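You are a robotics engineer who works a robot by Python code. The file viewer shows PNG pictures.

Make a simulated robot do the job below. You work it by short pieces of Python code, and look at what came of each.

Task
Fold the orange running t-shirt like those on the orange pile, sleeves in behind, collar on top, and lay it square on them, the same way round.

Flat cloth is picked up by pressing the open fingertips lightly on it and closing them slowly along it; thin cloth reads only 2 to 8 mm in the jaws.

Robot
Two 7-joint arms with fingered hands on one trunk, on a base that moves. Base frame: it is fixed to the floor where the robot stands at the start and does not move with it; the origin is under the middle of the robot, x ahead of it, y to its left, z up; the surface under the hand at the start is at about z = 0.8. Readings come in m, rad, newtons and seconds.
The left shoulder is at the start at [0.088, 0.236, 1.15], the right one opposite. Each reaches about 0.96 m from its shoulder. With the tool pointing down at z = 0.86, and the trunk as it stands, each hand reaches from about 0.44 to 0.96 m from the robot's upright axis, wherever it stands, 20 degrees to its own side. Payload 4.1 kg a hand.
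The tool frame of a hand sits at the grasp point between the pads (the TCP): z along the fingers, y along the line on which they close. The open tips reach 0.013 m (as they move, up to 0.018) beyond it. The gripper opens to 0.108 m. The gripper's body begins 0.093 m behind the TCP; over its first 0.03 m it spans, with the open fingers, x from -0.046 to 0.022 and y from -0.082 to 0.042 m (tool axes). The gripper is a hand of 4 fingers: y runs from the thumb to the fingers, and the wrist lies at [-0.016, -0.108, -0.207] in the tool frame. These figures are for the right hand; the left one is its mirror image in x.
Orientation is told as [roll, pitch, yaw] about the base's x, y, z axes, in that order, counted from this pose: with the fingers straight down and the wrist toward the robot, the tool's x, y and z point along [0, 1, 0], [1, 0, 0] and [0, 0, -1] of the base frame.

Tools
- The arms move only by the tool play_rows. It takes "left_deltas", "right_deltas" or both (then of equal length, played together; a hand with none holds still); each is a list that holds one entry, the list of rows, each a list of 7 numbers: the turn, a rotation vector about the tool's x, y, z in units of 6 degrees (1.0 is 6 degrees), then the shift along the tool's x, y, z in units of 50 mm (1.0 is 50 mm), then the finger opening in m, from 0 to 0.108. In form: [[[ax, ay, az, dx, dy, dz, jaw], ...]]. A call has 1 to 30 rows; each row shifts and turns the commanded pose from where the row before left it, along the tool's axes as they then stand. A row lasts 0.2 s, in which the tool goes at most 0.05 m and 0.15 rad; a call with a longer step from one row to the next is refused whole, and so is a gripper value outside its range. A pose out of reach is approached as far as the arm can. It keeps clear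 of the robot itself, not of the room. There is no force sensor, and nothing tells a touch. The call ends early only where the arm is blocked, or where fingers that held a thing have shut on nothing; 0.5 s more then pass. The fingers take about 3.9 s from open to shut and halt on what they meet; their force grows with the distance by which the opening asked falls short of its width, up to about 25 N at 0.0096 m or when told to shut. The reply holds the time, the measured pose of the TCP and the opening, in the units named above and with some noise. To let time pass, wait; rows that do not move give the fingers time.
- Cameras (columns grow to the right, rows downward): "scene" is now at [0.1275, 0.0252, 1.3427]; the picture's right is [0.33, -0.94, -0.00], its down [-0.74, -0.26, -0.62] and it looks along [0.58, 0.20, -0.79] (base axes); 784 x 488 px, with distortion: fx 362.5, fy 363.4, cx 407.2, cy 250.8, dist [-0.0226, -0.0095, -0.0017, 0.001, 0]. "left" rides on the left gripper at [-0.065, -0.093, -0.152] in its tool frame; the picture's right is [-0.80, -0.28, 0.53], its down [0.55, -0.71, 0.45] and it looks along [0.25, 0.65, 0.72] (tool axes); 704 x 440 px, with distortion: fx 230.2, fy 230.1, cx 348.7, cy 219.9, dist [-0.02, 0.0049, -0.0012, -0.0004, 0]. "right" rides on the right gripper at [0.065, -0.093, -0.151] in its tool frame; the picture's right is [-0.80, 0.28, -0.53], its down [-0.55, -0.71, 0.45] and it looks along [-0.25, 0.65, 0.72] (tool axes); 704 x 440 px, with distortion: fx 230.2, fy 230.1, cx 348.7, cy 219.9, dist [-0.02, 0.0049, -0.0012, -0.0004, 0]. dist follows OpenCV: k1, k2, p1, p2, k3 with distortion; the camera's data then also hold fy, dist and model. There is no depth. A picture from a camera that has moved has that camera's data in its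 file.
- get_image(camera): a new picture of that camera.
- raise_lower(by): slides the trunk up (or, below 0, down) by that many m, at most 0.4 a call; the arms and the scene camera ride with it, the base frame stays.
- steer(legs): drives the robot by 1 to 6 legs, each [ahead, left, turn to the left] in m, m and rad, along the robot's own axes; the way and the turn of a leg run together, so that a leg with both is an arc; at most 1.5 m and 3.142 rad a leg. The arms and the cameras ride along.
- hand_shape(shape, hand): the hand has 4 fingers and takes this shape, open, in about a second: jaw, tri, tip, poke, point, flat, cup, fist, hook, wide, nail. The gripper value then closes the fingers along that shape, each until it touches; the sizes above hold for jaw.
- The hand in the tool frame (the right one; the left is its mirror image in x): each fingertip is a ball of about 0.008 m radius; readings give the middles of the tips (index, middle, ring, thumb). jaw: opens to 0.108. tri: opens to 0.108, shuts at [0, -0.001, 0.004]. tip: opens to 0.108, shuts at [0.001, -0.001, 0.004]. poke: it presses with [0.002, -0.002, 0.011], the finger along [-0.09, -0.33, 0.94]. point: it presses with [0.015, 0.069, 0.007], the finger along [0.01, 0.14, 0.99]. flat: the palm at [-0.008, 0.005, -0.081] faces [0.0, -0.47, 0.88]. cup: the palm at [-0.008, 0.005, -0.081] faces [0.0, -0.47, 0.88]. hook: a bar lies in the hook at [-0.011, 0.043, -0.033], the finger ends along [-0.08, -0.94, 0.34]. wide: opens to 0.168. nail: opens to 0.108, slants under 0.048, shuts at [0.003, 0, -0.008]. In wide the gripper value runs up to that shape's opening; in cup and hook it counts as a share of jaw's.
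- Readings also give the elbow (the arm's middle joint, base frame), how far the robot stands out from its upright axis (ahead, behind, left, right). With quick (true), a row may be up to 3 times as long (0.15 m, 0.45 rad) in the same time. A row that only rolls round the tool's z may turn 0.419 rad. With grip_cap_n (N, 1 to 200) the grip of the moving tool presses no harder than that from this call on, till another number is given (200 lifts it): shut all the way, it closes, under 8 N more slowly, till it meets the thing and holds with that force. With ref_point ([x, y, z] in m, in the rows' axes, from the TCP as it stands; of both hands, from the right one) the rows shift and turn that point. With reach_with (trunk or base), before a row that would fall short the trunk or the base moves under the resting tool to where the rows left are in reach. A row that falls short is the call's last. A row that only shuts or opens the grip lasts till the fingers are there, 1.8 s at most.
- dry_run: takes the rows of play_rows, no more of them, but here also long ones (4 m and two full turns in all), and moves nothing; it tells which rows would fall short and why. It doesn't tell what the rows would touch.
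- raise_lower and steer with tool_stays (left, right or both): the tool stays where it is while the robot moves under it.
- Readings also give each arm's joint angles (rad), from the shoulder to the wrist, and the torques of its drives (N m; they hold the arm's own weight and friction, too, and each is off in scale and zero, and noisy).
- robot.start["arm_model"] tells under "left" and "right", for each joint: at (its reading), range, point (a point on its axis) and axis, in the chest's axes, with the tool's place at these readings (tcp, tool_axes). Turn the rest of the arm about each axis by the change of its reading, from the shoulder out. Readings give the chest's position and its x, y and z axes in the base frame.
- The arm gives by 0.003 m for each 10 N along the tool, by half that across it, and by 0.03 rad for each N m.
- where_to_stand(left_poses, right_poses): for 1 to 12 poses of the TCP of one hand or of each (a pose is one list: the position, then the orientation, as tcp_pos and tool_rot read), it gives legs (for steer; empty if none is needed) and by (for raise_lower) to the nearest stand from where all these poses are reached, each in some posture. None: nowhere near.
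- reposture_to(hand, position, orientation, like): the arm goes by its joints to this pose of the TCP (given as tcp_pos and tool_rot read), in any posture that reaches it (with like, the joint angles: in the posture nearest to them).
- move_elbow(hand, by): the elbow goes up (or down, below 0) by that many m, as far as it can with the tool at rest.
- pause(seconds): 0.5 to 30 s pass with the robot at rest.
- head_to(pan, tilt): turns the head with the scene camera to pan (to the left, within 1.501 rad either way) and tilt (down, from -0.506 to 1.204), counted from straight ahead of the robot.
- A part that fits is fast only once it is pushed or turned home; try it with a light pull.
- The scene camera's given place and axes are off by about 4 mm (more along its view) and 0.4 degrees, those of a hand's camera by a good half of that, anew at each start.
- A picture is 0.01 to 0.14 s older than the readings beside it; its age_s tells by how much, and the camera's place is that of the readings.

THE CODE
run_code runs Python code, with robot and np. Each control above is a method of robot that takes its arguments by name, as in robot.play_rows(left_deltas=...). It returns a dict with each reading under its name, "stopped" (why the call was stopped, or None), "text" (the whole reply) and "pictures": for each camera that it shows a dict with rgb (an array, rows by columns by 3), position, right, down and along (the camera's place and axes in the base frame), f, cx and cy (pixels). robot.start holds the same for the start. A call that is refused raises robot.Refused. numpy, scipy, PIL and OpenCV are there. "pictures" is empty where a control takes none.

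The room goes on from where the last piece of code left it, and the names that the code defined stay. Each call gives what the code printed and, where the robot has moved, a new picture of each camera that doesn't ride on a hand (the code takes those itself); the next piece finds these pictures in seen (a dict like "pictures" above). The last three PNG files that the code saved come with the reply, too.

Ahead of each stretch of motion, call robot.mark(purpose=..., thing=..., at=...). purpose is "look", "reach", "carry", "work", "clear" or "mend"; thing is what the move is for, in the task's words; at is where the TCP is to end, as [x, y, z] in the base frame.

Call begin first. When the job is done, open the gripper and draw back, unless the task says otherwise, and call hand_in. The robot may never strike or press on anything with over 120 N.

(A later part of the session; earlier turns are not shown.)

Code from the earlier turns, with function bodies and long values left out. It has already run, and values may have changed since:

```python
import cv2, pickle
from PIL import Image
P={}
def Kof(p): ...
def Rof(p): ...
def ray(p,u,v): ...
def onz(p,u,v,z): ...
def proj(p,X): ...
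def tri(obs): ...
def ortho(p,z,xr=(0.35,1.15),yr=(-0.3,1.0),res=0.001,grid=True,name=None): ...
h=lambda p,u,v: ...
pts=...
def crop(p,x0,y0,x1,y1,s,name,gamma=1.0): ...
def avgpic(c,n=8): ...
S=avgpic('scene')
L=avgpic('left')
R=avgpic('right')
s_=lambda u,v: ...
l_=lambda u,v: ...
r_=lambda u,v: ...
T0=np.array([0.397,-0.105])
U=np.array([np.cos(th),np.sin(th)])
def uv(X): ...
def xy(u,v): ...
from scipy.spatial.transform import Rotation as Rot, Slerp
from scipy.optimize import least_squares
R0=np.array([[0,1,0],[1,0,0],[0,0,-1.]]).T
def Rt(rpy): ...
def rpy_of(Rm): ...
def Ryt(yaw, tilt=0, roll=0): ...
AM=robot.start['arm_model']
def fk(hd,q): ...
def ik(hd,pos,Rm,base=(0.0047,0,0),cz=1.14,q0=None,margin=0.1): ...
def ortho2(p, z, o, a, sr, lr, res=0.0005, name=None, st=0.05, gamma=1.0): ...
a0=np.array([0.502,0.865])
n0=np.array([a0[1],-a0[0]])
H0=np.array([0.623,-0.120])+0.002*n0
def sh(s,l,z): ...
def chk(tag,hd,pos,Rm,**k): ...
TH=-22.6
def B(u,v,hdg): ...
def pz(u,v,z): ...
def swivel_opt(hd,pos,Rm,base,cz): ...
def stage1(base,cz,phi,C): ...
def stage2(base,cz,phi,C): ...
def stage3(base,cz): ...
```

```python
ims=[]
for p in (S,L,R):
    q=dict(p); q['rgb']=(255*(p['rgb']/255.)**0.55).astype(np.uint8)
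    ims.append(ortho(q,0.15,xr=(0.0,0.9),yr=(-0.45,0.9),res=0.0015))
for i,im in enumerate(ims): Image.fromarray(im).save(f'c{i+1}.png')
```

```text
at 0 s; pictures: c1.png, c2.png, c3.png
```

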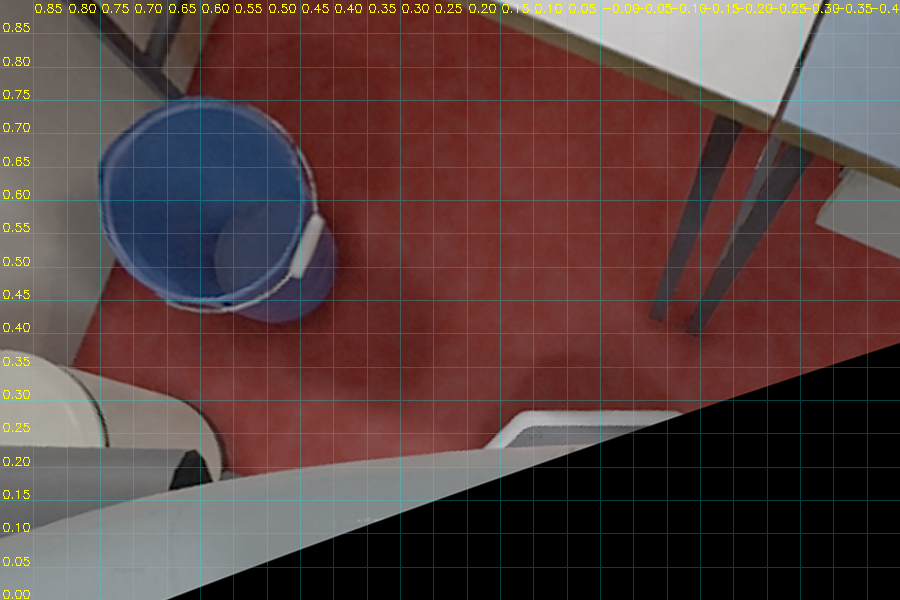

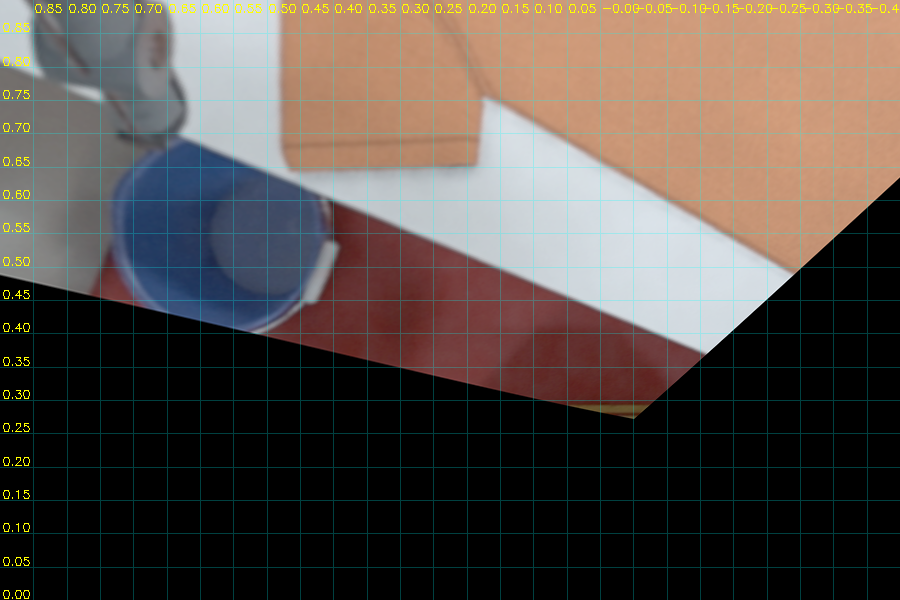

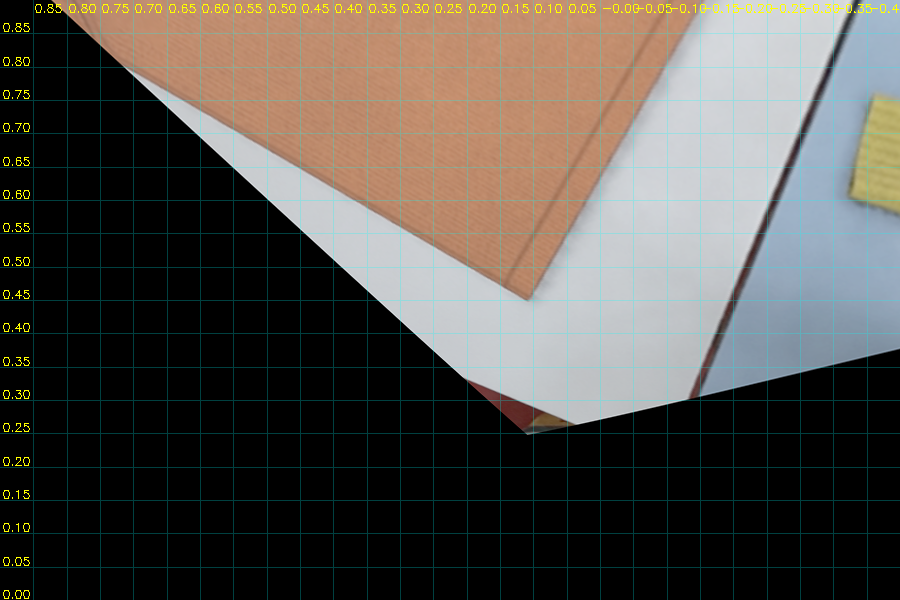

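```python
def track(hd,poses,q0,base,cz,verbose=True):
    q=np.array(q0,float); prev=None
    for tag,pos,Rm in poses:
        pos=np.array(pos)
        if prev is None: steps=[(pos,Rm)]
        else:
            sl=Slerp([0,1],Rot.from_matrix([prev[1],Rm])); steps=[(prev[0]+(pos-prev[0])*t,sl(t).as_matrix()) for t in np.linspace(0,1,5)[1:]]
        for p_,R_ in steps: q,ep,er,pp=ik(hd,p_,R_,base=base,cz=cz,q0=q,margin=0.1)
        prev=(pos,Rm)
        if verbose: print(f'   {hd[0]} {tag:8s} e{ep:.3f}/{er:.0f}',q.round(2),'elb',uv(pp[3]).round(2),pp[3][2].round(2))
    return q
def s1poses(hd,phi,C):
    a=np.array([np.cos(np.radians(phi)),np.sin(np.radians(phi))]); n=np.array([a[1],-a[0]]); C=np.array(C)
    s=0.025 if hd=='right' else 0.395
    out=[('pre',sh(s,-0.088,0.88),Ryt(-30)),('grasp',sh(s,-0.088,0.815),Ryt(-30))]
    for tag,l,z,t in (('hang ',-0.11,1.15,0),('rev  ',0.088,0.96,10),('end  ',-0.07,0.83,40)):
        out.append((tag,pz(*(C+(s-0.223)*a+l*n),z),Ryt(phi-90+TH,t)))
    return out
def s2poses(hd,phi,C):
    a=np.array([np.cos(np.radians(phi)),np.sin(np.radians(phi))]); n=np.array([a[1],-a[0]]); C=np.array(C); g=1 if hd=='right' else -1
    return [(f'mid{z}',pz(*(C+g*0.065*n),z),Ryt(phi+TH+g*10,0,g*6)) for z in (0.9,0.82,1.08)]
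b0=B(-0.407,-0.056,22.6)
qflip=[1.1,1.0,-0.6,2.0,1.03,-1.70,0.98]
for cz in (1.14,1.29):
  for phi in (82.5,70):
    print('cz',cz,'phi',phi)
    track('right',s1poses('right',phi,(0.27,0.27))+s2poses('right',phi,(0.27,0.27)),qflip,b0,cz)
    track('left',s1poses('left',phi,(0.27,0.27))+s2poses('left',phi,(0.27,0.27)),AM['left']['at'],b0,cz)
```

```text
cz 1.14 phi 82.5
   r pre      e0.000/0 [ 1.3   0.64 -1.41  2.17  0.84 -1.91  2.25] elb [ 0.14 -0.21] 1.09
   r grasp    e0.000/0 [ 1.22  0.61 -1.51  2.1   0.71 -1.83  2.27] elb [ 0.13 -0.21] 1.06
   r hang     e0.000/0 [ 1.85  0.87 -1.23  2.15  1.49 -1.91  2.12] elb [ 0.11 -0.24] 1.32
   r rev      e0.000/0 [ 1.52  0.87 -1.57  1.86  0.82 -1.53  1.95] elb [ 0.14 -0.27] 1.2
   r end      e0.005/3 [ 1.7   0.34 -2.3   2.09  0.7  -1.91  2.9 ] elb [ 0.11 -0.07] 1.19
   r mid0.9   e0.004/1 [ 1.56  0.23 -2.47  0.25  0.29  1.12  1.87] elb [ 0.1  -0.06] 1.12
   r mid0.82  e0.009/3 [ 1.45  0.2  -2.47  0.24  0.31  1.01  1.79] elb [ 0.09 -0.06] 1.08
   r mid1.08  e0.008/3 [ 1.78  0.3  -2.47  0.23  0.27  1.31  2.02] elb [ 0.1  -0.06] 1.22
   l pre      e0.000/0 [ 0.92  0.91 -0.77  1.6   1.12 -1.09  0.24] elb [-0.26  0.53] 1.04
   l grasp    e0.000/0 [ 0.85  0.86 -0.81  1.54  1.06 -1.    0.21] elb [-0.27  0.52] 1.01
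   l hang     e0.000/0 [ 1.35  0.96 -0.67  1.53  1.38 -1.48  0.27] elb [-0.21  0.52] 1.18
   l rev      e0.000/0 [ 1.34  0.48 -0.82  0.78  1.21 -0.91 -0.07] elb [-0.09  0.4 ] 1.11
   l end      e0.000/0 [ 0.5   0.69 -0.54  1.6   0.7  -0.35  0.15] elb [-0.33  0.47] 0.89
   l mid0.9   e0.000/0 [ 0.83 -0.23 -0.17  1.41 -0.6  -1.91  1.13] elb [-0.13  0.17] 0.9
   l mid0.82  e0.000/0 [ 0.71 -0.24 -0.21  1.35 -0.61 -1.76  1.21] elb [-0.16  0.17] 0.87
   l mid1.08  e0.029/8 [ 1.17 -0.3   0.12  1.37 -0.8  -1.91  0.85] elb [-0.07  0.15] 1.0
cz 1.14 phi 70
   r pre      e0.000/0 [ 1.3   0.64 -1.41  2.17  0.84 -1.91  2.25] elb [ 0.14 -0.21] 1.09
   r grasp    e0.000/0 [ 1.22  0.61 -1.51  2.1   0.71 -1.83  2.27] elb [ 0.13 -0.21] 1.06
   r hang     e0.000/0 [ 2.03  0.74 -1.36  2.06  1.67 -1.91  2.41] elb [ 0.09 -0.19] 1.37
   r rev      e0.000/0 [ 1.68  0.82 -1.74  1.96  1.01 -1.65  2.28] elb [ 0.14 -0.24] 1.25
   r end      e0.014/8 [ 1.77  0.16 -2.18  1.94  1.11 -1.91  2.9 ] elb [ 0.07 -0.01] 1.2
   r mid0.9   e0.000/0 [ 1.73  0.38 -2.47  0.75  0.31  0.75  1.96] elb [ 0.12 -0.09] 1.2
   r mid0.82  e0.000/0 [ 1.58  0.31 -2.47  0.62  0.34  0.73  1.89] elb [ 0.11 -0.08] 1.14
   r mid1.08  e0.000/0 [ 1.93  0.43 -2.47  0.63  0.22  1.03  2.16] elb [ 0.1  -0.09] 1.29
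   l pre      e0.000/0 [ 0.92  0.91 -0.77  1.6   1.12 -1.09  0.24] elb [-0.26  0.53] 1.04
   l grasp    e0.000/0 [ 0.85  0.86 -0.81  1.54  1.06 -1.    0.21] elb [-0.27  0.52] 1.01
   l hang     e0.000/0 [ 1.44  0.84 -0.69  1.19  1.48 -1.47 -0.12] elb [-0.17  0.49] 1.2
   l rev      e0.011/3 [ 1.5   0.33 -0.87  0.37  1.57 -0.88 -0.57] elb [-0.06  0.33] 1.15
   l end      e0.037/11 [ 1.19  0.5  -0.92  0.13  2.76 -1.1  -1.69] elb [-0.12  0.41] 1.05
   l mid0.9   e0.078/26 [ 1.64 -0.11 -2.47  0.13  2.25 -1.52  1.25] elb [-0.04  0.17] 1.11
   l mid0.82  e0.074/25 [ 1.51 -0.15 -2.47  0.13  2.15 -1.4   1.34] elb [-0.05  0.17] 1.06
   l mid1.08  e0.073/24 [ 1.92 -0.01 -2.47  0.13  2.4  -1.7   1.1 ] elb [-0.04  0.18] 1.23
cz 1.29 phi 82.5
   r pre      e0.000/0 [ 0.73  0.4  -1.19  1.88  0.2  -1.9   1.83] elb [ 0.04 -0.23] 1.03
   r grasp    e0.000/0 [ 0.68  0.38 -1.26  1.75  0.14 -1.75  1.87] elb [ 0.02 -0.23] 1.02
   r hang     e0.000/0 [ 1.54  0.79 -1.32  2.27  1.16 -1.91  2.26] elb [ 0.14 -0.24] 1.36
   r rev      e0.000/0 [ 1.29  0.75 -1.65  1.72  0.58 -1.43  2.05] elb [ 0.14 -0.26] 1.25
   r end      e0.000/0 [ 0.74  0.36 -1.63  1.53 -0.39 -1.91  2.13] elb [ 0.03 -0.22] 1.02
   r mid0.9   e0.017/5 [ 1.36  0.17 -2.47  0.25  0.34  0.89  1.71] elb [ 0.09 -0.07] 1.19
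   r mid0.82  e0.030/9 [ 1.26  0.14 -2.47  0.27  0.41  0.74  1.58] elb [ 0.07 -0.07] 1.15
   r mid1.08  e0.004/1 [ 1.59  0.24 -2.47  0.23  0.28  1.16  1.9 ] elb [ 0.1  -0.06] 1.29
   l pre      e0.000/0 [ 0.8   0.8  -0.91  1.41  1.02 -0.83  0.18] elb [-0.27  0.5 ] 1.13
   l grasp    e0.000/0 [ 0.76  0.72 -0.94  1.27  1.01 -0.72  0.1 ] elb [-0.26  0.48] 1.1
   l hang     e0.000/0 [ 1.11  0.98 -0.78  1.66  1.25 -1.24  0.32] elb [-0.25  0.53] 1.26
   l rev      e0.001/0 [ 1.29  0.3  -0.92  0.4   1.44 -0.66 -0.38] elb [-0.07  0.34] 1.21
   l end      e0.000/0 [ 0.53  0.63 -0.8   1.25  0.91  0.04 -0.05] elb [-0.31  0.45] 1.03
   l mid0.9   e0.000/0 [ 0.62 -0.3  -0.13  1.24 -0.71 -1.56  1.24] elb [-0.18  0.14] 1.0
   l mid0.82  e0.000/0 [ 0.57 -0.28 -0.16  1.07 -0.71 -1.4   1.37] elb [-0.19  0.15] 0.99
   l mid1.08  e0.000/0 [ 0.89 -0.3  -0.06  1.41 -0.7  -1.91  1.04] elb [-0.12  0.15] 1.07
cz 1.29 phi 70
   r pre      e0.000/0 [ 0.73  0.4  -1.19  1.88  0.2  -1.9   1.83] elb [ 0.04 -0.23] 1.03
   r grasp    e0.000/0 [ 0.68  0.38 -1.26  1.75  0.14 -1.75  1.87] elb [ 0.02 -0.23] 1.02
   r hang     e0.000/0 [ 1.73  0.65 -1.44  2.19  1.39 -1.91  2.59] elb [ 0.13 -0.17] 1.4
   r rev      e0.000/0 [ 1.44  0.7  -1.83  1.83  0.78 -1.57  2.39] elb [ 0.15 -0.22] 1.29
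   r end      e0.012/5 [ 1.39  0.03 -2.3   1.57  0.89 -1.91  2.9 ] elb [ 0.05 -0.01] 1.19
   r mid0.9   e0.002/1 [ 1.36  0.18 -2.47  0.27  0.31  0.83  1.9 ] elb [ 0.09 -0.07] 1.19
   r mid0.82  e0.015/4 [ 1.25  0.15 -2.47  0.27  0.39  0.68  1.77] elb [ 0.07 -0.08] 1.15
   r mid1.08  e0.000/0 [ 1.75  0.41 -2.4   0.74  0.2   0.79  2.03] elb [ 0.12 -0.1 ] 1.37
   l pre      e0.000/0 [ 0.8   0.8  -0.91  1.41  1.02 -0.83  0.18] elb [-0.27  0.5 ] 1.13
   l grasp    e0.000/0 [ 0.76  0.72 -0.94  1.27  1.01 -0.72  0.1 ] elb [-0.26  0.48] 1.1
   l hang     e0.000/0 [ 1.21  0.88 -0.8   1.36  1.44 -1.22 -0.09] elb [-0.2   0.51] 1.27
   l rev      e0.022/6 [ 1.31  0.26 -0.91  0.37  1.58 -0.65 -0.65] elb [-0.07  0.33] 1.22
   l end      e0.000/0 [ 0.7   0.42 -0.22  0.78  1.9  -0.7  -1.49] elb [-0.22  0.41] 1.05
   l mid0.9   e0.000/0 [ 0.59 -0.3  -0.07  1.31 -0.65 -1.45  0.97] elb [-0.19  0.15] 1.0
   l mid0.82  e0.000/0 [ 0.54 -0.28 -0.09  1.15 -0.66 -1.27  1.09] elb [-0.2   0.15] 0.98
   l mid1.08  e0.000/0 [ 0.87 -0.29 -0.01  1.48 -0.63 -1.82  0.8 ] elb [-0.12  0.16] 1.06
at 0 s; pictures: none, as the robot has not moved
```

```python
def s3poses(hd):
    g=1 if hd=='right' else -1
    return [(f'pile{z}',pz(u,0.688-g*0.065,z),Ryt(TH+g*10,t,g*6)) for u,z,t in ((0.47,1.09,20),(0.28,0.89,50))]
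cz=1.27; phi=72; C=(0.25,0.26)
b1=B(-0.45,0.19,0); b2=B(-0.35,-0.15,45); b3=B(-0.31,0.21,20)
for hd,q0 in (('right',AM['right']['at']),('right',qflip),('left',AM['left']['at'])):
    print(hd)
    q=track(hd,s1poses(hd,phi,C),q0,b1,cz)
    q=track(hd,s2poses(hd,phi,C),q0,b2,cz)
    q=track(hd,s3poses(hd),q,b3,cz)
```

```text
right
   r pre      e0.000/0 [ 0.84  0.63 -0.94  1.85 -2.7   1.55 -1.88] elb [-0.08 -0.21] 1.08
   r grasp    e0.000/0 [ 0.81  0.61 -1.06  1.75 -2.76  1.42 -1.81] elb [-0.09 -0.21] 1.07
   r hang     e0.000/0 [ 1.46  0.81 -0.99  2.02 -2.06  1.91 -1.48] elb [-0.02 -0.21] 1.32
   r rev      e0.000/0 [ 1.22  0.75 -1.21  1.56 -2.55  1.36 -1.68] elb [-0.02 -0.21] 1.22
   r end      e0.000/0 [ 1.45  0.18 -2.21  1.72 -2.76  1.86 -0.48] elb [0.01 0.  ] 1.21
   r mid0.9   e0.015/12 [ 1.37  0.89 -1.78  1.26 -1.58  0.35 -2.9 ] elb [ 0.25 -0.16] 1.27
   r mid0.82  e0.017/12 [ 1.3   0.78 -1.88  1.13 -1.57  0.21 -2.9 ] elb [ 0.24 -0.14] 1.23
   r mid1.08  e0.017/12 [ 1.45  1.05 -1.44  1.4  -1.57  0.74 -2.9 ] elb [ 0.26 -0.21] 1.33
   r pile1.09 e0.000/0 [ 1.72  0.03 -1.64  0.36 -2.01  0.82 -1.95] elb [0.14 0.28] 1.31
   r pile0.89 e0.000/0 [ 1.53 -0.3  -2.14  0.85 -2.76  1.44 -0.79] elb [0.06 0.33] 1.19
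right
   r pre      e0.000/0 [ 0.7   0.56 -1.12  1.98  0.23 -1.62  1.45] elb [-0.11 -0.2 ] 1.03
   r grasp    e0.000/0 [ 0.64  0.53 -1.18  1.85  0.15 -1.48  1.48] elb [-0.13 -0.19] 1.01
   r hang     e0.000/0 [ 1.46  0.85 -1.18  2.38  1.11 -1.91  2.05] elb [-0.02 -0.22] 1.32
   r rev      e0.000/0 [ 1.21  0.77 -1.51  1.78  0.48 -1.38  1.83] elb [-0.03 -0.22] 1.21
   r end      e0.000/0 [ 0.9   0.49 -1.88  1.75 -0.33 -1.88  2.25] elb [-0.07 -0.16] 1.06
   r mid0.9   e0.000/0 [ 0.83  0.69 -0.76  1.42  1.12 -1.01  0.05] elb [ 0.21 -0.19] 1.1
   r mid0.82  e0.000/0 [ 0.78  0.6  -0.79  1.26  1.1  -0.88 -0.06] elb [ 0.19 -0.18] 1.07
   r mid1.08  e0.000/0 [ 1.03  0.81 -0.67  1.57  1.26 -1.26  0.18] elb [ 0.24 -0.19] 1.18
   r pile1.09 e0.000/0 [ 1.44 -0.   -1.13  0.67  0.36 -1.07  1.39] elb [0.14 0.26] 1.22
   r pile0.89 e0.000/0 [ 0.98 -0.13 -1.62  0.84 -0.49 -1.4   2.12] elb [0.07 0.23] 1.05
left
   l pre      e0.000/0 [ 0.55  0.98 -0.88  1.93  0.53 -1.06  0.94] elb [-0.19  0.72] 1.1
   l grasp    e0.000/0 [ 0.49  0.9  -0.91  1.8   0.44 -0.96  0.93] elb [-0.2  0.7] 1.06
   l hang     e0.000/0 [ 0.99  1.17 -0.7   2.06  1.16 -1.34  0.72] elb [-0.13  0.73] 1.25
   l rev      e0.000/0 [ 0.97  0.68 -0.91  1.3   0.78 -0.82  0.52] elb [-0.06  0.6 ] 1.13
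   l end      e0.000/0 [ 0.15  0.49 -0.43  1.56 -0.03 -0.19  0.56] elb [-0.29  0.59] 0.94
   l mid0.9   e0.000/0 [ 1.04  0.22 -1.22  1.43  0.39 -1.51  1.7 ] elb [-0.22  0.31] 1.09
   l mid0.82  e0.000/0 [ 0.97  0.16 -1.3   1.26  0.32 -1.34  1.74] elb [-0.22  0.29] 1.06
   l mid1.08  e0.000/0 [ 1.25  0.27 -1.01  1.6   0.58 -1.79  1.62] elb [-0.19  0.33] 1.17
   l pile1.09 e0.000/0 [ 1.22  0.55 -0.45  0.73  1.3  -0.92 -0.42] elb [-0.01  0.68] 1.21
   l pile0.89 e0.000/0 [ 0.32  0.49  0.04  1.41  1.71 -0.67 -1.13] elb [-0.24  0.67] 0.96
at 0 s; pictures: none, as the robot has not moved
```

```python
def leg_to(cur,goal):
    d=np.array(goal[:2])-np.array(cur[:2]); c,s=np.cos(cur[2]),np.sin(cur[2])
    d=np.array([c*d[0]+s*d[1],-s*d[0]+c*d[1]]); t=goal[2]-cur[2]
    if abs(t)>1e-4:
        Vm=np.array([[np.sin(t)/t,-(1-np.cos(t))/t],[(1-np.cos(t))/t,np.sin(t)/t]]); d=np.linalg.solve(Vm,d)
    return [float(d[0]),float(d[1]),float(t)]
lg=leg_to([0,0,0.0],b1); print(lg,b1)
robot.mark(purpose='reach',thing='orange running t-shirt',at=sh(0.395,-0.088,0.82).tolist())
r=robot.steer(legs=[lg]); print(r['stopped'],r['robot x, y, heading'])
r=robot.raise_lower(by=0.13); print(r['text'])
```

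```text
[0.005869512392630388, 0.2509422693380265, -0.3944444109507185] (np.float64(0.054571513604521324), np.float64(0.24334283644837806), np.float64(-0.3944444109507185))
None [0.0536, 0.2448, -0.387]
time: 4.4
left_tcp_pos: [0.7293, 0.2497, 1.1787]
left_tool_rot: [0.0, 0.004, -0.393]
left_grip_width: 0.1076
left_shape: jaw
left_fingertips: [[-0.0089, 0.0609, 0.0041], [0.0103, 0.0604, 0.0047], [0.0274, 0.0612, -0.0003], [0.0075, -0.0615, 0.0021]]
left_joint angles: [1.014, 1.148, -0.641, 2.21, 1.061, -1.634, 1.117]
left_joint torques: [19.25, 9.11, 8.18, -1.18, -1.32, 0.58, 0.35]
left_elbow: [0.564, 0.613, 1.247]
right_tcp_pos: [0.5293, -0.1486, 1.1446]
right_tool_rot: [0.0, 0.003, -0.393]
right_grip_width: 0.108
right_shape: jaw
right_fingertips: [[0.0084, 0.0611, 0.0038], [-0.0101, 0.0622, 0.0043], [-0.0278, 0.0622, -0.0004], [-0.0074, -0.0611, 0.002]]
right_joint angles: [1.098, 1.005, -0.6, 1.995, -2.112, 1.702, -2.161]
right_joint torques: [19.07, 11.5, 11.58, 2.05, 0.31, -0.6, -0.02]
right_elbow: [0.208, -0.353, 1.241]
trunk travel left (down, up): [-0.777, 0.163]
robot x, y, heading: [0.0536, 0.2448, -0.387]
stands out: [0.7, 0.29, 0.61, 0.57]
chest position: [0.0605, 0.2439, 1.2699]
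chest axes: [[0.9235, -0.3835, -0.0044], [0.3835, 0.9235, -0.0002], [0.0041, -0.0015, 1.0]]
head pan, tilt: [0.333, 0.904]
at 4 s; pictures: scene
```

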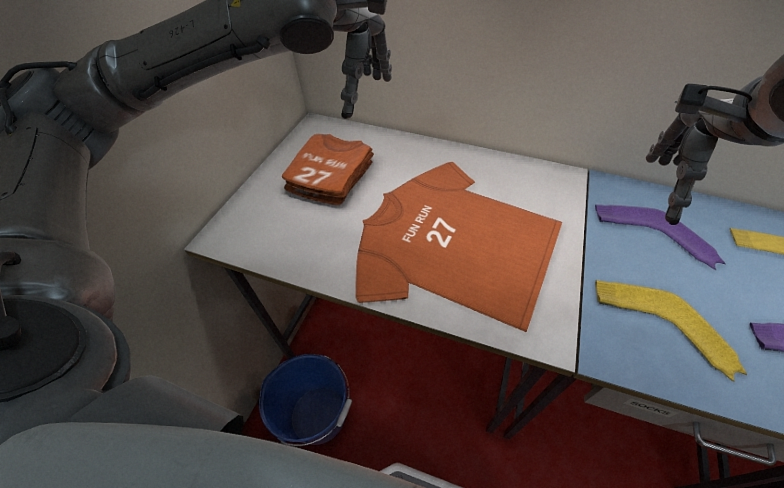

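```python
S1=avgpic('scene');L1=avgpic('left');R1=avgpic('right')
crop(S1,265,120,395,215,10,'c1.png',0.7)
a=np.hstack([L1['rgb'],R1['rgb']]); Image.fromarray(a).save('c2.png')
ortho2(S1,0.865,T0,U,(0.18,0.55),(-0.85,-0.52),res=0.0004,name='c3.png',gamma=0.7);
```

```text
at 4 s; pictures: c1.png, c2.png, c3.png
```

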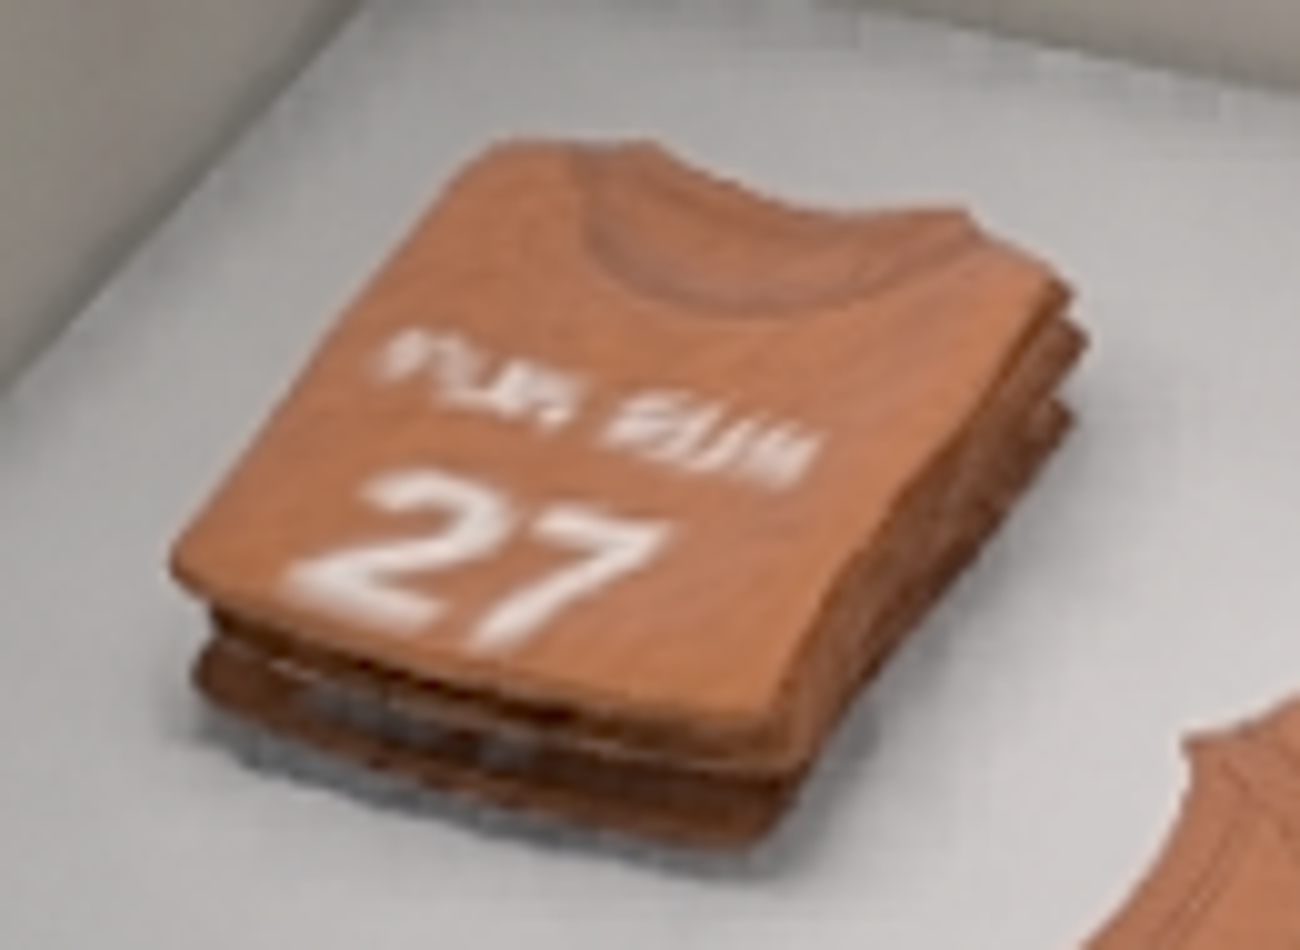

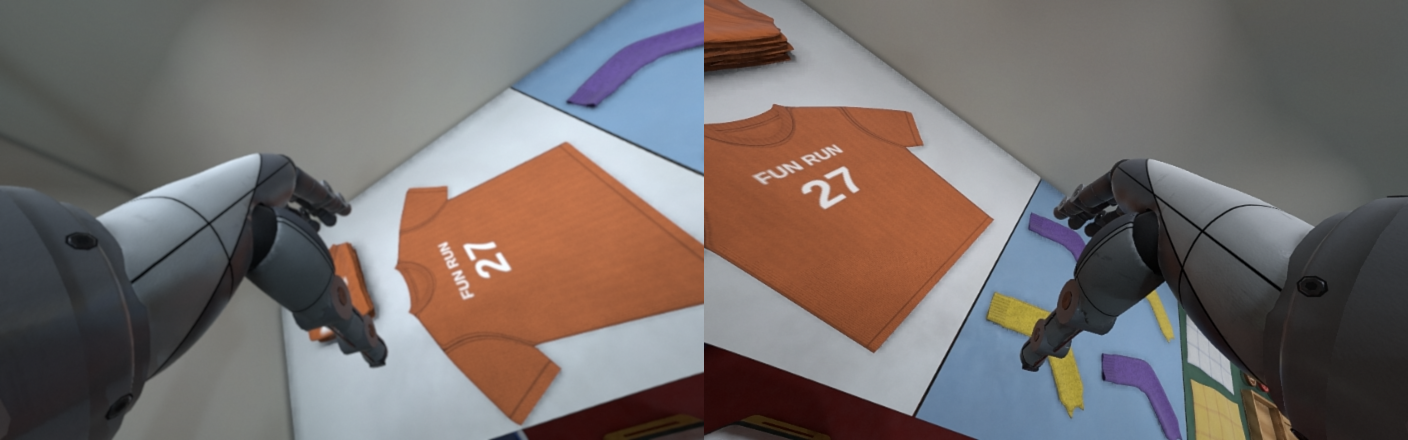

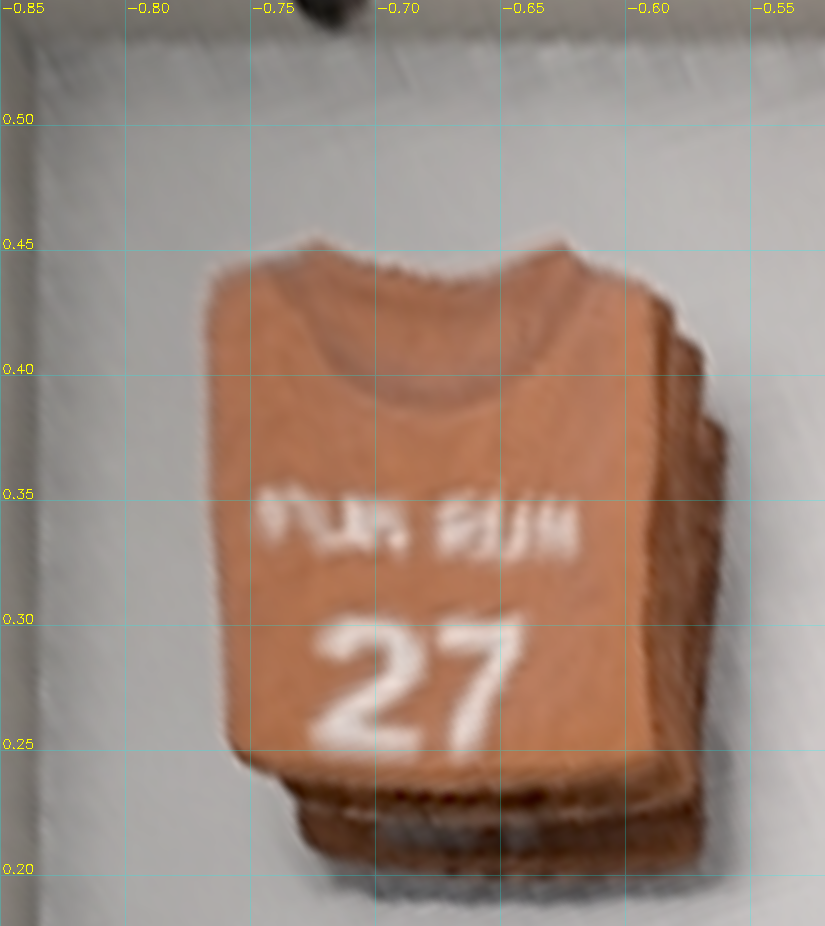

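```python
ortho2(L1,0.805,H0,a0,(-0.04,0.5),(-0.3,0.3),res=0.001,name='c1.png')
ims=[ortho2(p,0.805,H0,a0,(-0.04,0.5),(-0.28,0.28),res=0.001) for p in (S1,L1,R1)]
Image.fromarray(np.hstack(ims)).save('c1.png')
HANDS=('left','right')
cmd={}; last={}
def sync(r,hs=HANDS):
    for hd in hs: cmd[hd]=[np.array(r[hd+'_tcp_pos'],float),Rt(r[hd+'_tool_rot']),float(r[hd+'_grip_width'])]
def mkrows(start,poses):
    p,Rm,_=start; rows=[]
    for p2,R2,g in poses:
        rv=Rot.from_matrix(Rm.T@R2).as_rotvec(); d=Rm.T@(np.array(p2)-p)
        rows.append([*map(float,np.degrees(rv)/6),*map(float,d/0.05),float(np.clip(g,0,0.108))]); p,Rm=np.array(p2),R2
    return rows
def seg(st,p2,R2,g,n,ease=True,gstep=True):
    p,Rm,g0=st; sl=Slerp([0,1],Rot.from_matrix([Rm,R2])); out=[]
    for i in range(1,n+1):
        t=i/n; e=(0.5*t+0.5*(3*t*t-2*t**3)) if ease else t
        out.append([p+(np.array(p2)-p)*e,sl(min(1,e)).as_matrix(),g if gstep else g0+(g-g0)*t])
    return out
def status(r):
    print('t',r['time'],'stopped:',r['stopped'])
    for hd in HANDS:
        p=np.array(r[hd+'_tcp_pos']); Rm=Rt(r[hd+'_tool_rot']); tips=np.array(r[hd+'_fingertips'])
        e=(p-cmd[hd][0])*1000; er=np.degrees(Rot.from_matrix(Rm@cmd[hd][1].T).as_rotvec())
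        print(f' {hd} p',p.round(4).tolist(),'err mm',e.round(1),'deg',er.round(1),'grip',r[hd+'_grip_width'],'tipz',((tips@Rm.T+p)[:,2]-0.008).round(4).tolist())
        print('    q',np.array(r[hd+'_joint angles']).round(2),'tau',np.array(r[hd+'_joint torques']).round(1),'elb',uv(r[hd+'_elbow']).round(2),r[hd+'_elbow'][2])
def play(paths,dry=False,**k):
    global last
    args={hd+'_deltas':[mkrows(cmd[hd],ps)] for hd,ps in paths.items()}
    if dry:
        r=robot.dry_run(**args); print(r['text']); return r
    r=robot.play_rows(**args,**k)
    for hd,ps in paths.items(): cmd[hd]=[np.array(ps[-1][0]),ps[-1][1],ps[-1][2]]
    last=r; status(r); return r
YAW0=np.degrees(np.arctan2(n0[1],n0[0])); print(YAW0)
gR=sh(0.025,-0.088,0.82); gL=sh(0.392,-0.088,0.82)
robot.mark(purpose='reach',thing='orange running t-shirt (hem, near fold line)',at=gR.tolist())
r=robot.reposture_to(hand='right',position=[gR[0],gR[1],0.93],orientation=[0,0,float(np.radians(YAW0))],like=[0.75,0.6,-1.1,2.05,0.3,-1.65,1.45])
sync(r); last=r; status(r); print(r['text'][:300])
```

```text
-30.12860023985262
t 9.8 stopped: None
 left p [0.7287, 0.2506, 1.1794] err mm [0. 0. 0.] deg [0. 0. 0.] grip 0.1076 tipz [1.1672, 1.1666, 1.1716, 1.1694]
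    q [ 1.01  1.15 -0.64  2.21  1.06 -1.63  1.12] tau [18.7  9.3  8.2 -1.4 -1.4  0.6  0.3] elb [-0.12  0.73] 1.2471
 right p [0.5615, -0.0547, 0.9302] err mm [0. 0. 0.] deg [0. 0. 0.] grip 0.108 tipz [0.9184, 0.9179, 0.9227, 0.9202]
    q [ 0.74  0.57 -1.05  2.1   0.29 -1.75  1.43] tau [17.1  6.2  9.9  7.  -1.6 -0.1  0. ] elb [-0.1 -0.2] 1.044
time: 9.8
left_tcp_pos: [0.7287, 0.2506, 1.1794]
left_tool_rot: [0.0, 0.002, -0.393]
left_grip_width: 0.1076
left_shape: jaw
left_fingertips: [[-0.0089, 0.0609, 0.0041], [0.0103, 0.0604, 0.0047], [0.0274, 0.0612, -0.0003], [0.0075, -0.0615, 0.0021]]
left_joint angles: [1.012, 1.15, -0.639, 2.211, 1.
at 10 s; pictures: scene, c1.png
```

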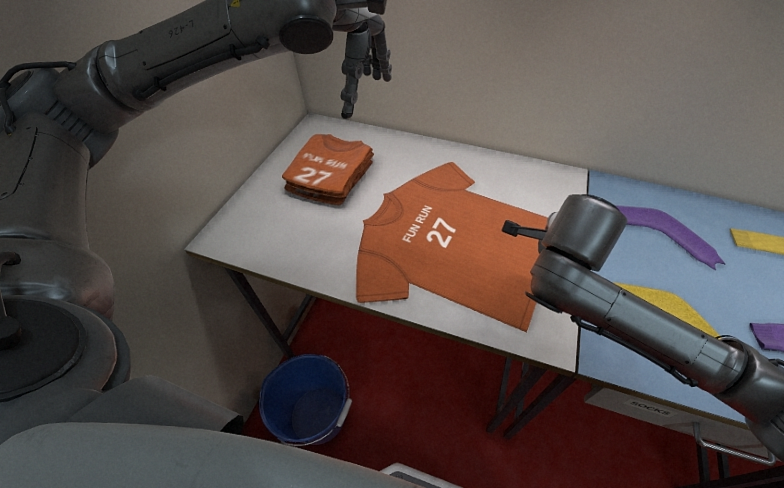

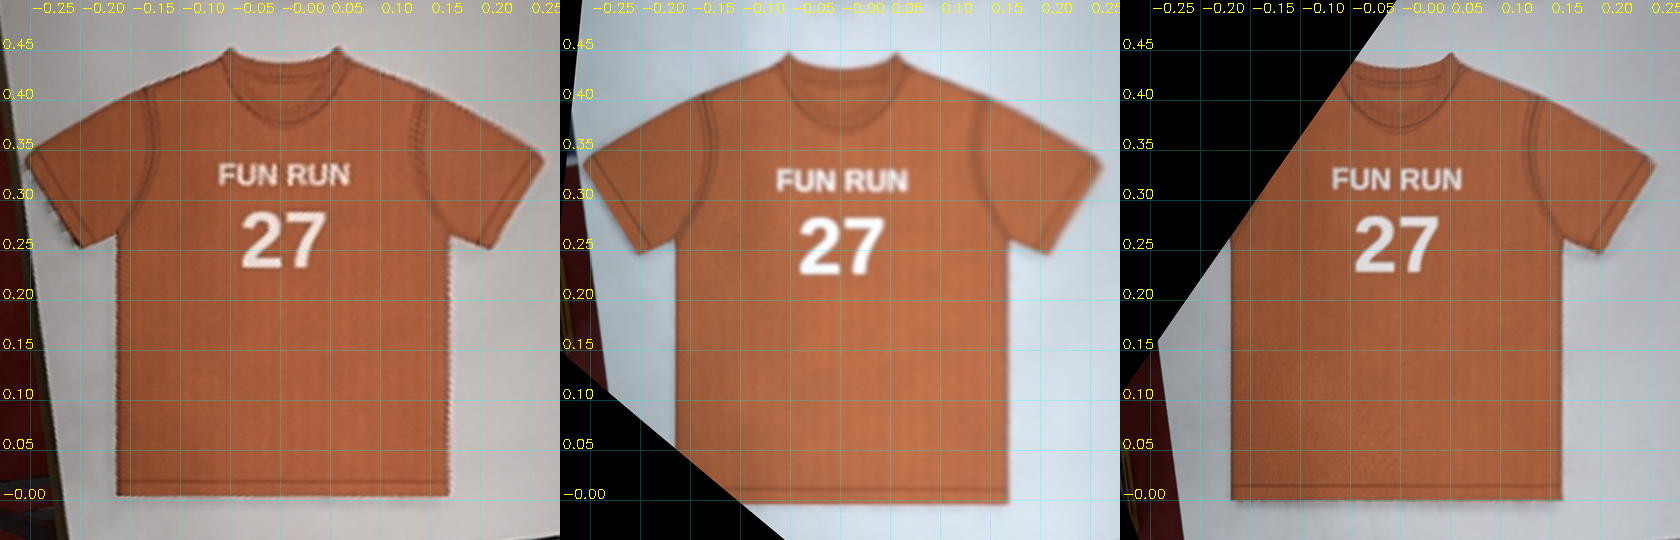

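```python
cmd['right']=[np.array([gR[0],gR[1],0.93]),Ryt(YAW0),0.108]
R2=avgpic('right',4)
robot.mark(purpose='reach',thing='orange running t-shirt (shoulder and hem on the near fold line)',at=gL.tolist())
W=0.048
r=play({'left':seg(cmd['left'],[gL[0],gL[1],0.845],Ryt(YAW0),W,12),'right':seg(cmd['right'],[gR[0],gR[1],0.845],Ryt(YAW0),W,12)})
print(r['left_fingertips'],r['right_fingertips'])
L3=avgpic('left',4);R3=avgpic('right',4)
def both(l,r_,name='h.png',s=1.3,gamma=0.85):
    a=np.hstack([l['rgb'],r_['rgb']]); a=(255*(a/255.)**gamma).astype(np.uint8)
    Image.fromarray(a).resize((int(a.shape[1]*s),int(a.shape[0]*s)),Image.LANCZOS).save(name)
both(L3,R3)
ims=[ortho2(p,0.805,H0,a0,(-0.04,0.5),(-0.28,0.28),res=0.0007) for p in (L3,R3)]
Image.fromarray(np.hstack(ims)).save('c1.png')
```

```text
t 13.2 stopped: None
 left p [0.7448, 0.2616, 0.8459] err mm [-0.6 -0.7  0.9] deg [ 0.2  0.  -0.1] grip 0.0462 tipz [0.8324, 0.8339, 0.8378, 0.8351]
    q [ 0.51  0.95 -0.9   1.9   0.46 -1.03  0.96] tau [16.  10.6  7.7  3.5 -1.3  0.7  0.4] elb [-0.2   0.71] 1.078
 right p [0.5613, -0.055, 0.8454] err mm [0.1 0.2 0.4] deg [-0.1  0.1  0. ] grip 0.0482 tipz [0.8335, 0.8327, 0.8374, 0.8353]
    q [ 0.65  0.55 -1.14  1.94  0.17 -1.57  1.45] tau [16.1  6.7  9.4  8.3 -1.6  0.   0.1] elb [-0.13 -0.2 ] 1.015
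[[-0.009, 0.031, 0.0054], [0.0101, 0.0318, 0.004], [0.0267, 0.0321, 0.0001], [0.0032, -0.0315, 0.0029]] [[0.0092, 0.0323, 0.0039], [-0.0106, 0.0319, 0.0047], [-0.0272, 0.0331, 0.0001], [-0.0029, -0.0328, 0.0021]]
at 13 s; pictures: scene, h.png, c1.png
```

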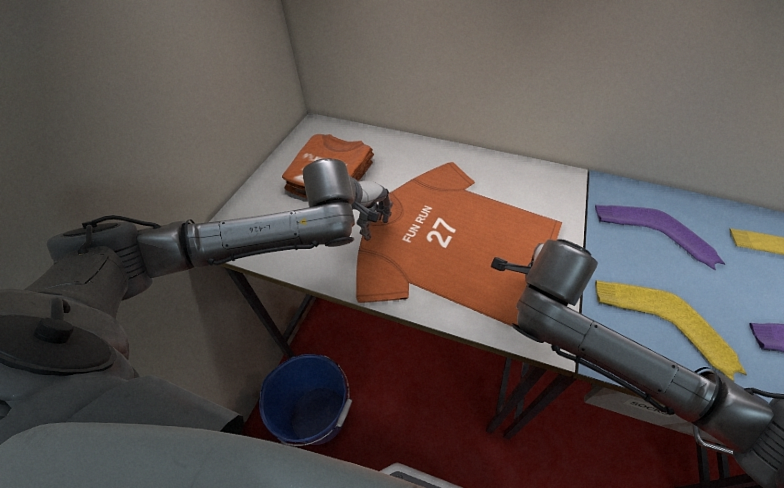

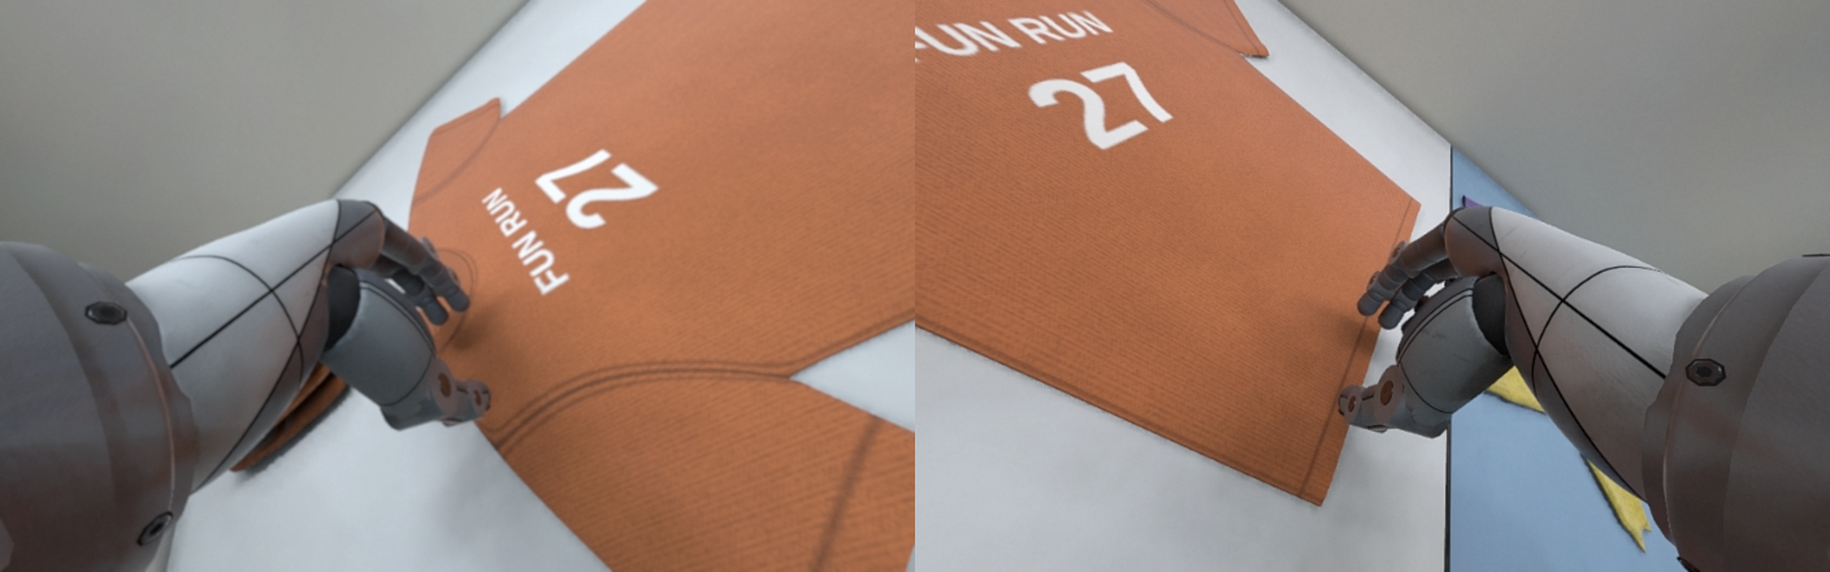

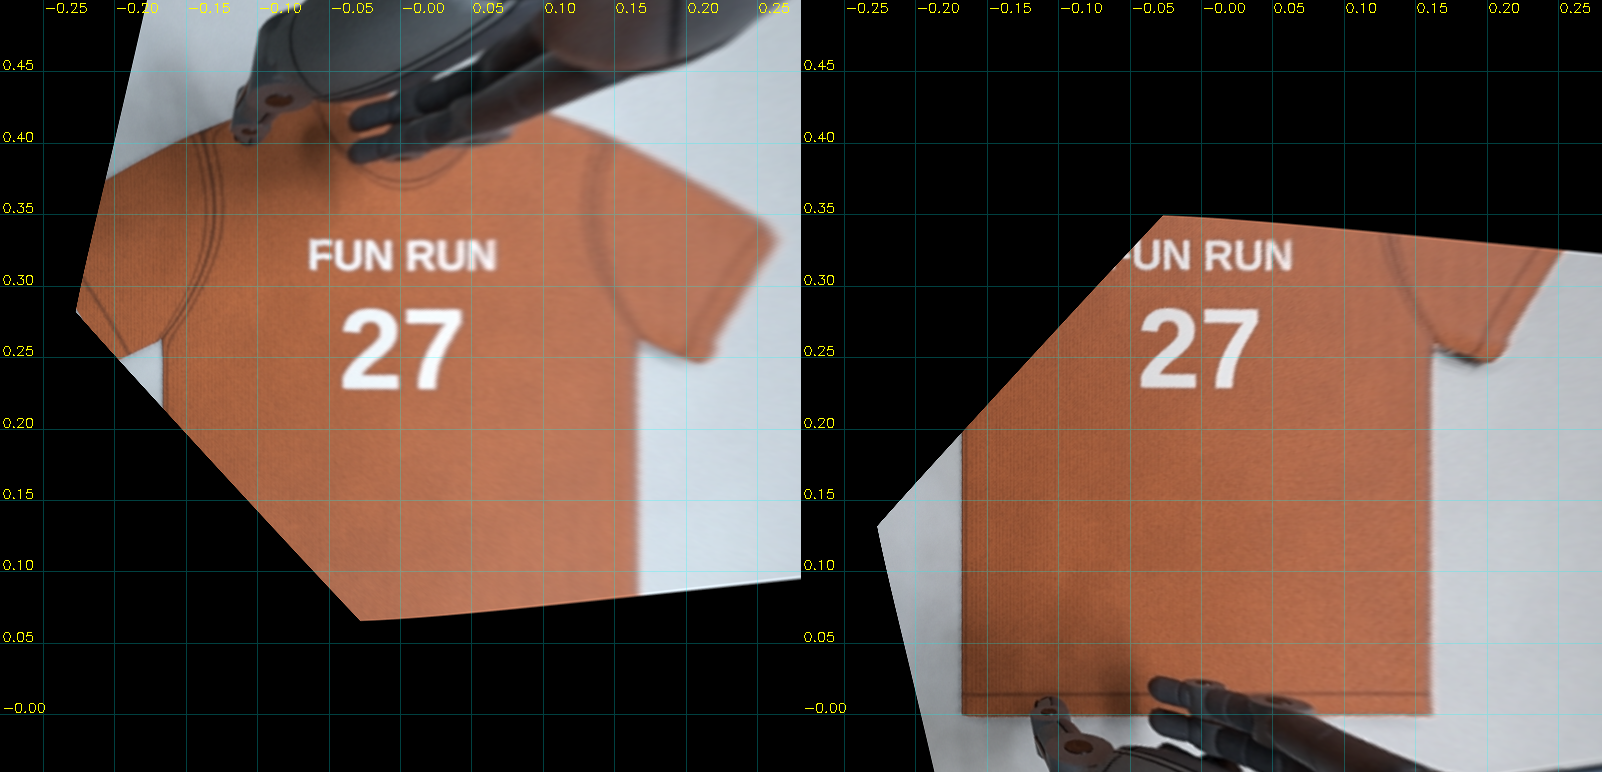

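```python
def goto(tg,n,ease=True,dry=False,**k):
    paths={}
    for hd,t in tg.items():
        p=cmd[hd][0] if t[0] is None else t[0]; Rm=cmd[hd][1] if t[1] is None else t[1]; g=cmd[hd][2] if t[2] is None else t[2]
        paths[hd]=seg(cmd[hd],p,Rm,g,n,ease)
    return play(paths,dry=dry,**k)
def dz(hd,z): p=cmd[hd][0].copy(); p[2]=z; return p
r=goto({'left':(dz('left',0.8150),None,None),'right':(dz('right',0.8150),None,None)},5)
print(r['left_fingertips'],r['right_fingertips'])
def hp(n=3,name='h.png'):
    global Lc,Rc
    Lc=avgpic('left',n);Rc=avgpic('right',n); both(Lc,Rc,name)
def zoomtips(name='z.png',s=5):
    a=np.hstack([Lc['rgb'][180:360,270:430],Rc['rgb'][180:360,270:430]]); a=(255*(a/255.)**0.75).astype(np.uint8)
    Image.fromarray(a).resize((a.shape[1]*s,a.shape[0]*s),Image.BICUBIC).save(name)
hp(); zoomtips()
```

```text
t 14.6 stopped: None
 left p [0.7448, 0.2619, 0.8165] err mm [-0.6 -0.4  1.5] deg [ 0.2  0.  -0.1] grip 0.0462 tipz [0.803, 0.8045, 0.8084, 0.8057]
    q [ 0.48  0.91 -0.91  1.83  0.42 -0.98  0.95] tau [15.9 10.1  7.3  3.5 -1.4  0.9  0.4] elb [-0.2  0.7] 1.063
 right p [0.5611, -0.0553, 0.8155] err mm [-0.1 -0.1  0.5] deg [-0.2  0.1  0.1] grip 0.0482 tipz [0.8036, 0.8028, 0.8075, 0.8054]
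    q [ 0.62  0.54 -1.16  1.88  0.12 -1.5   1.46] tau [15.4  5.2  8.6  8.5 -1.5  0.   0. ] elb [-0.14 -0.19] 1.005
[[-0.009, 0.031, 0.0054], [0.0101, 0.0318, 0.004], [0.0267, 0.0321, 0.0001], [0.0032, -0.0315, 0.0029]] [[0.0092, 0.0323, 0.0039], [-0.0106, 0.0319, 0.0047], [-0.0272, 0.0331, 0.0001], [-0.0029, -0.0328, 0.0021]]
at 15 s; pictures: scene, h.png, z.png
```

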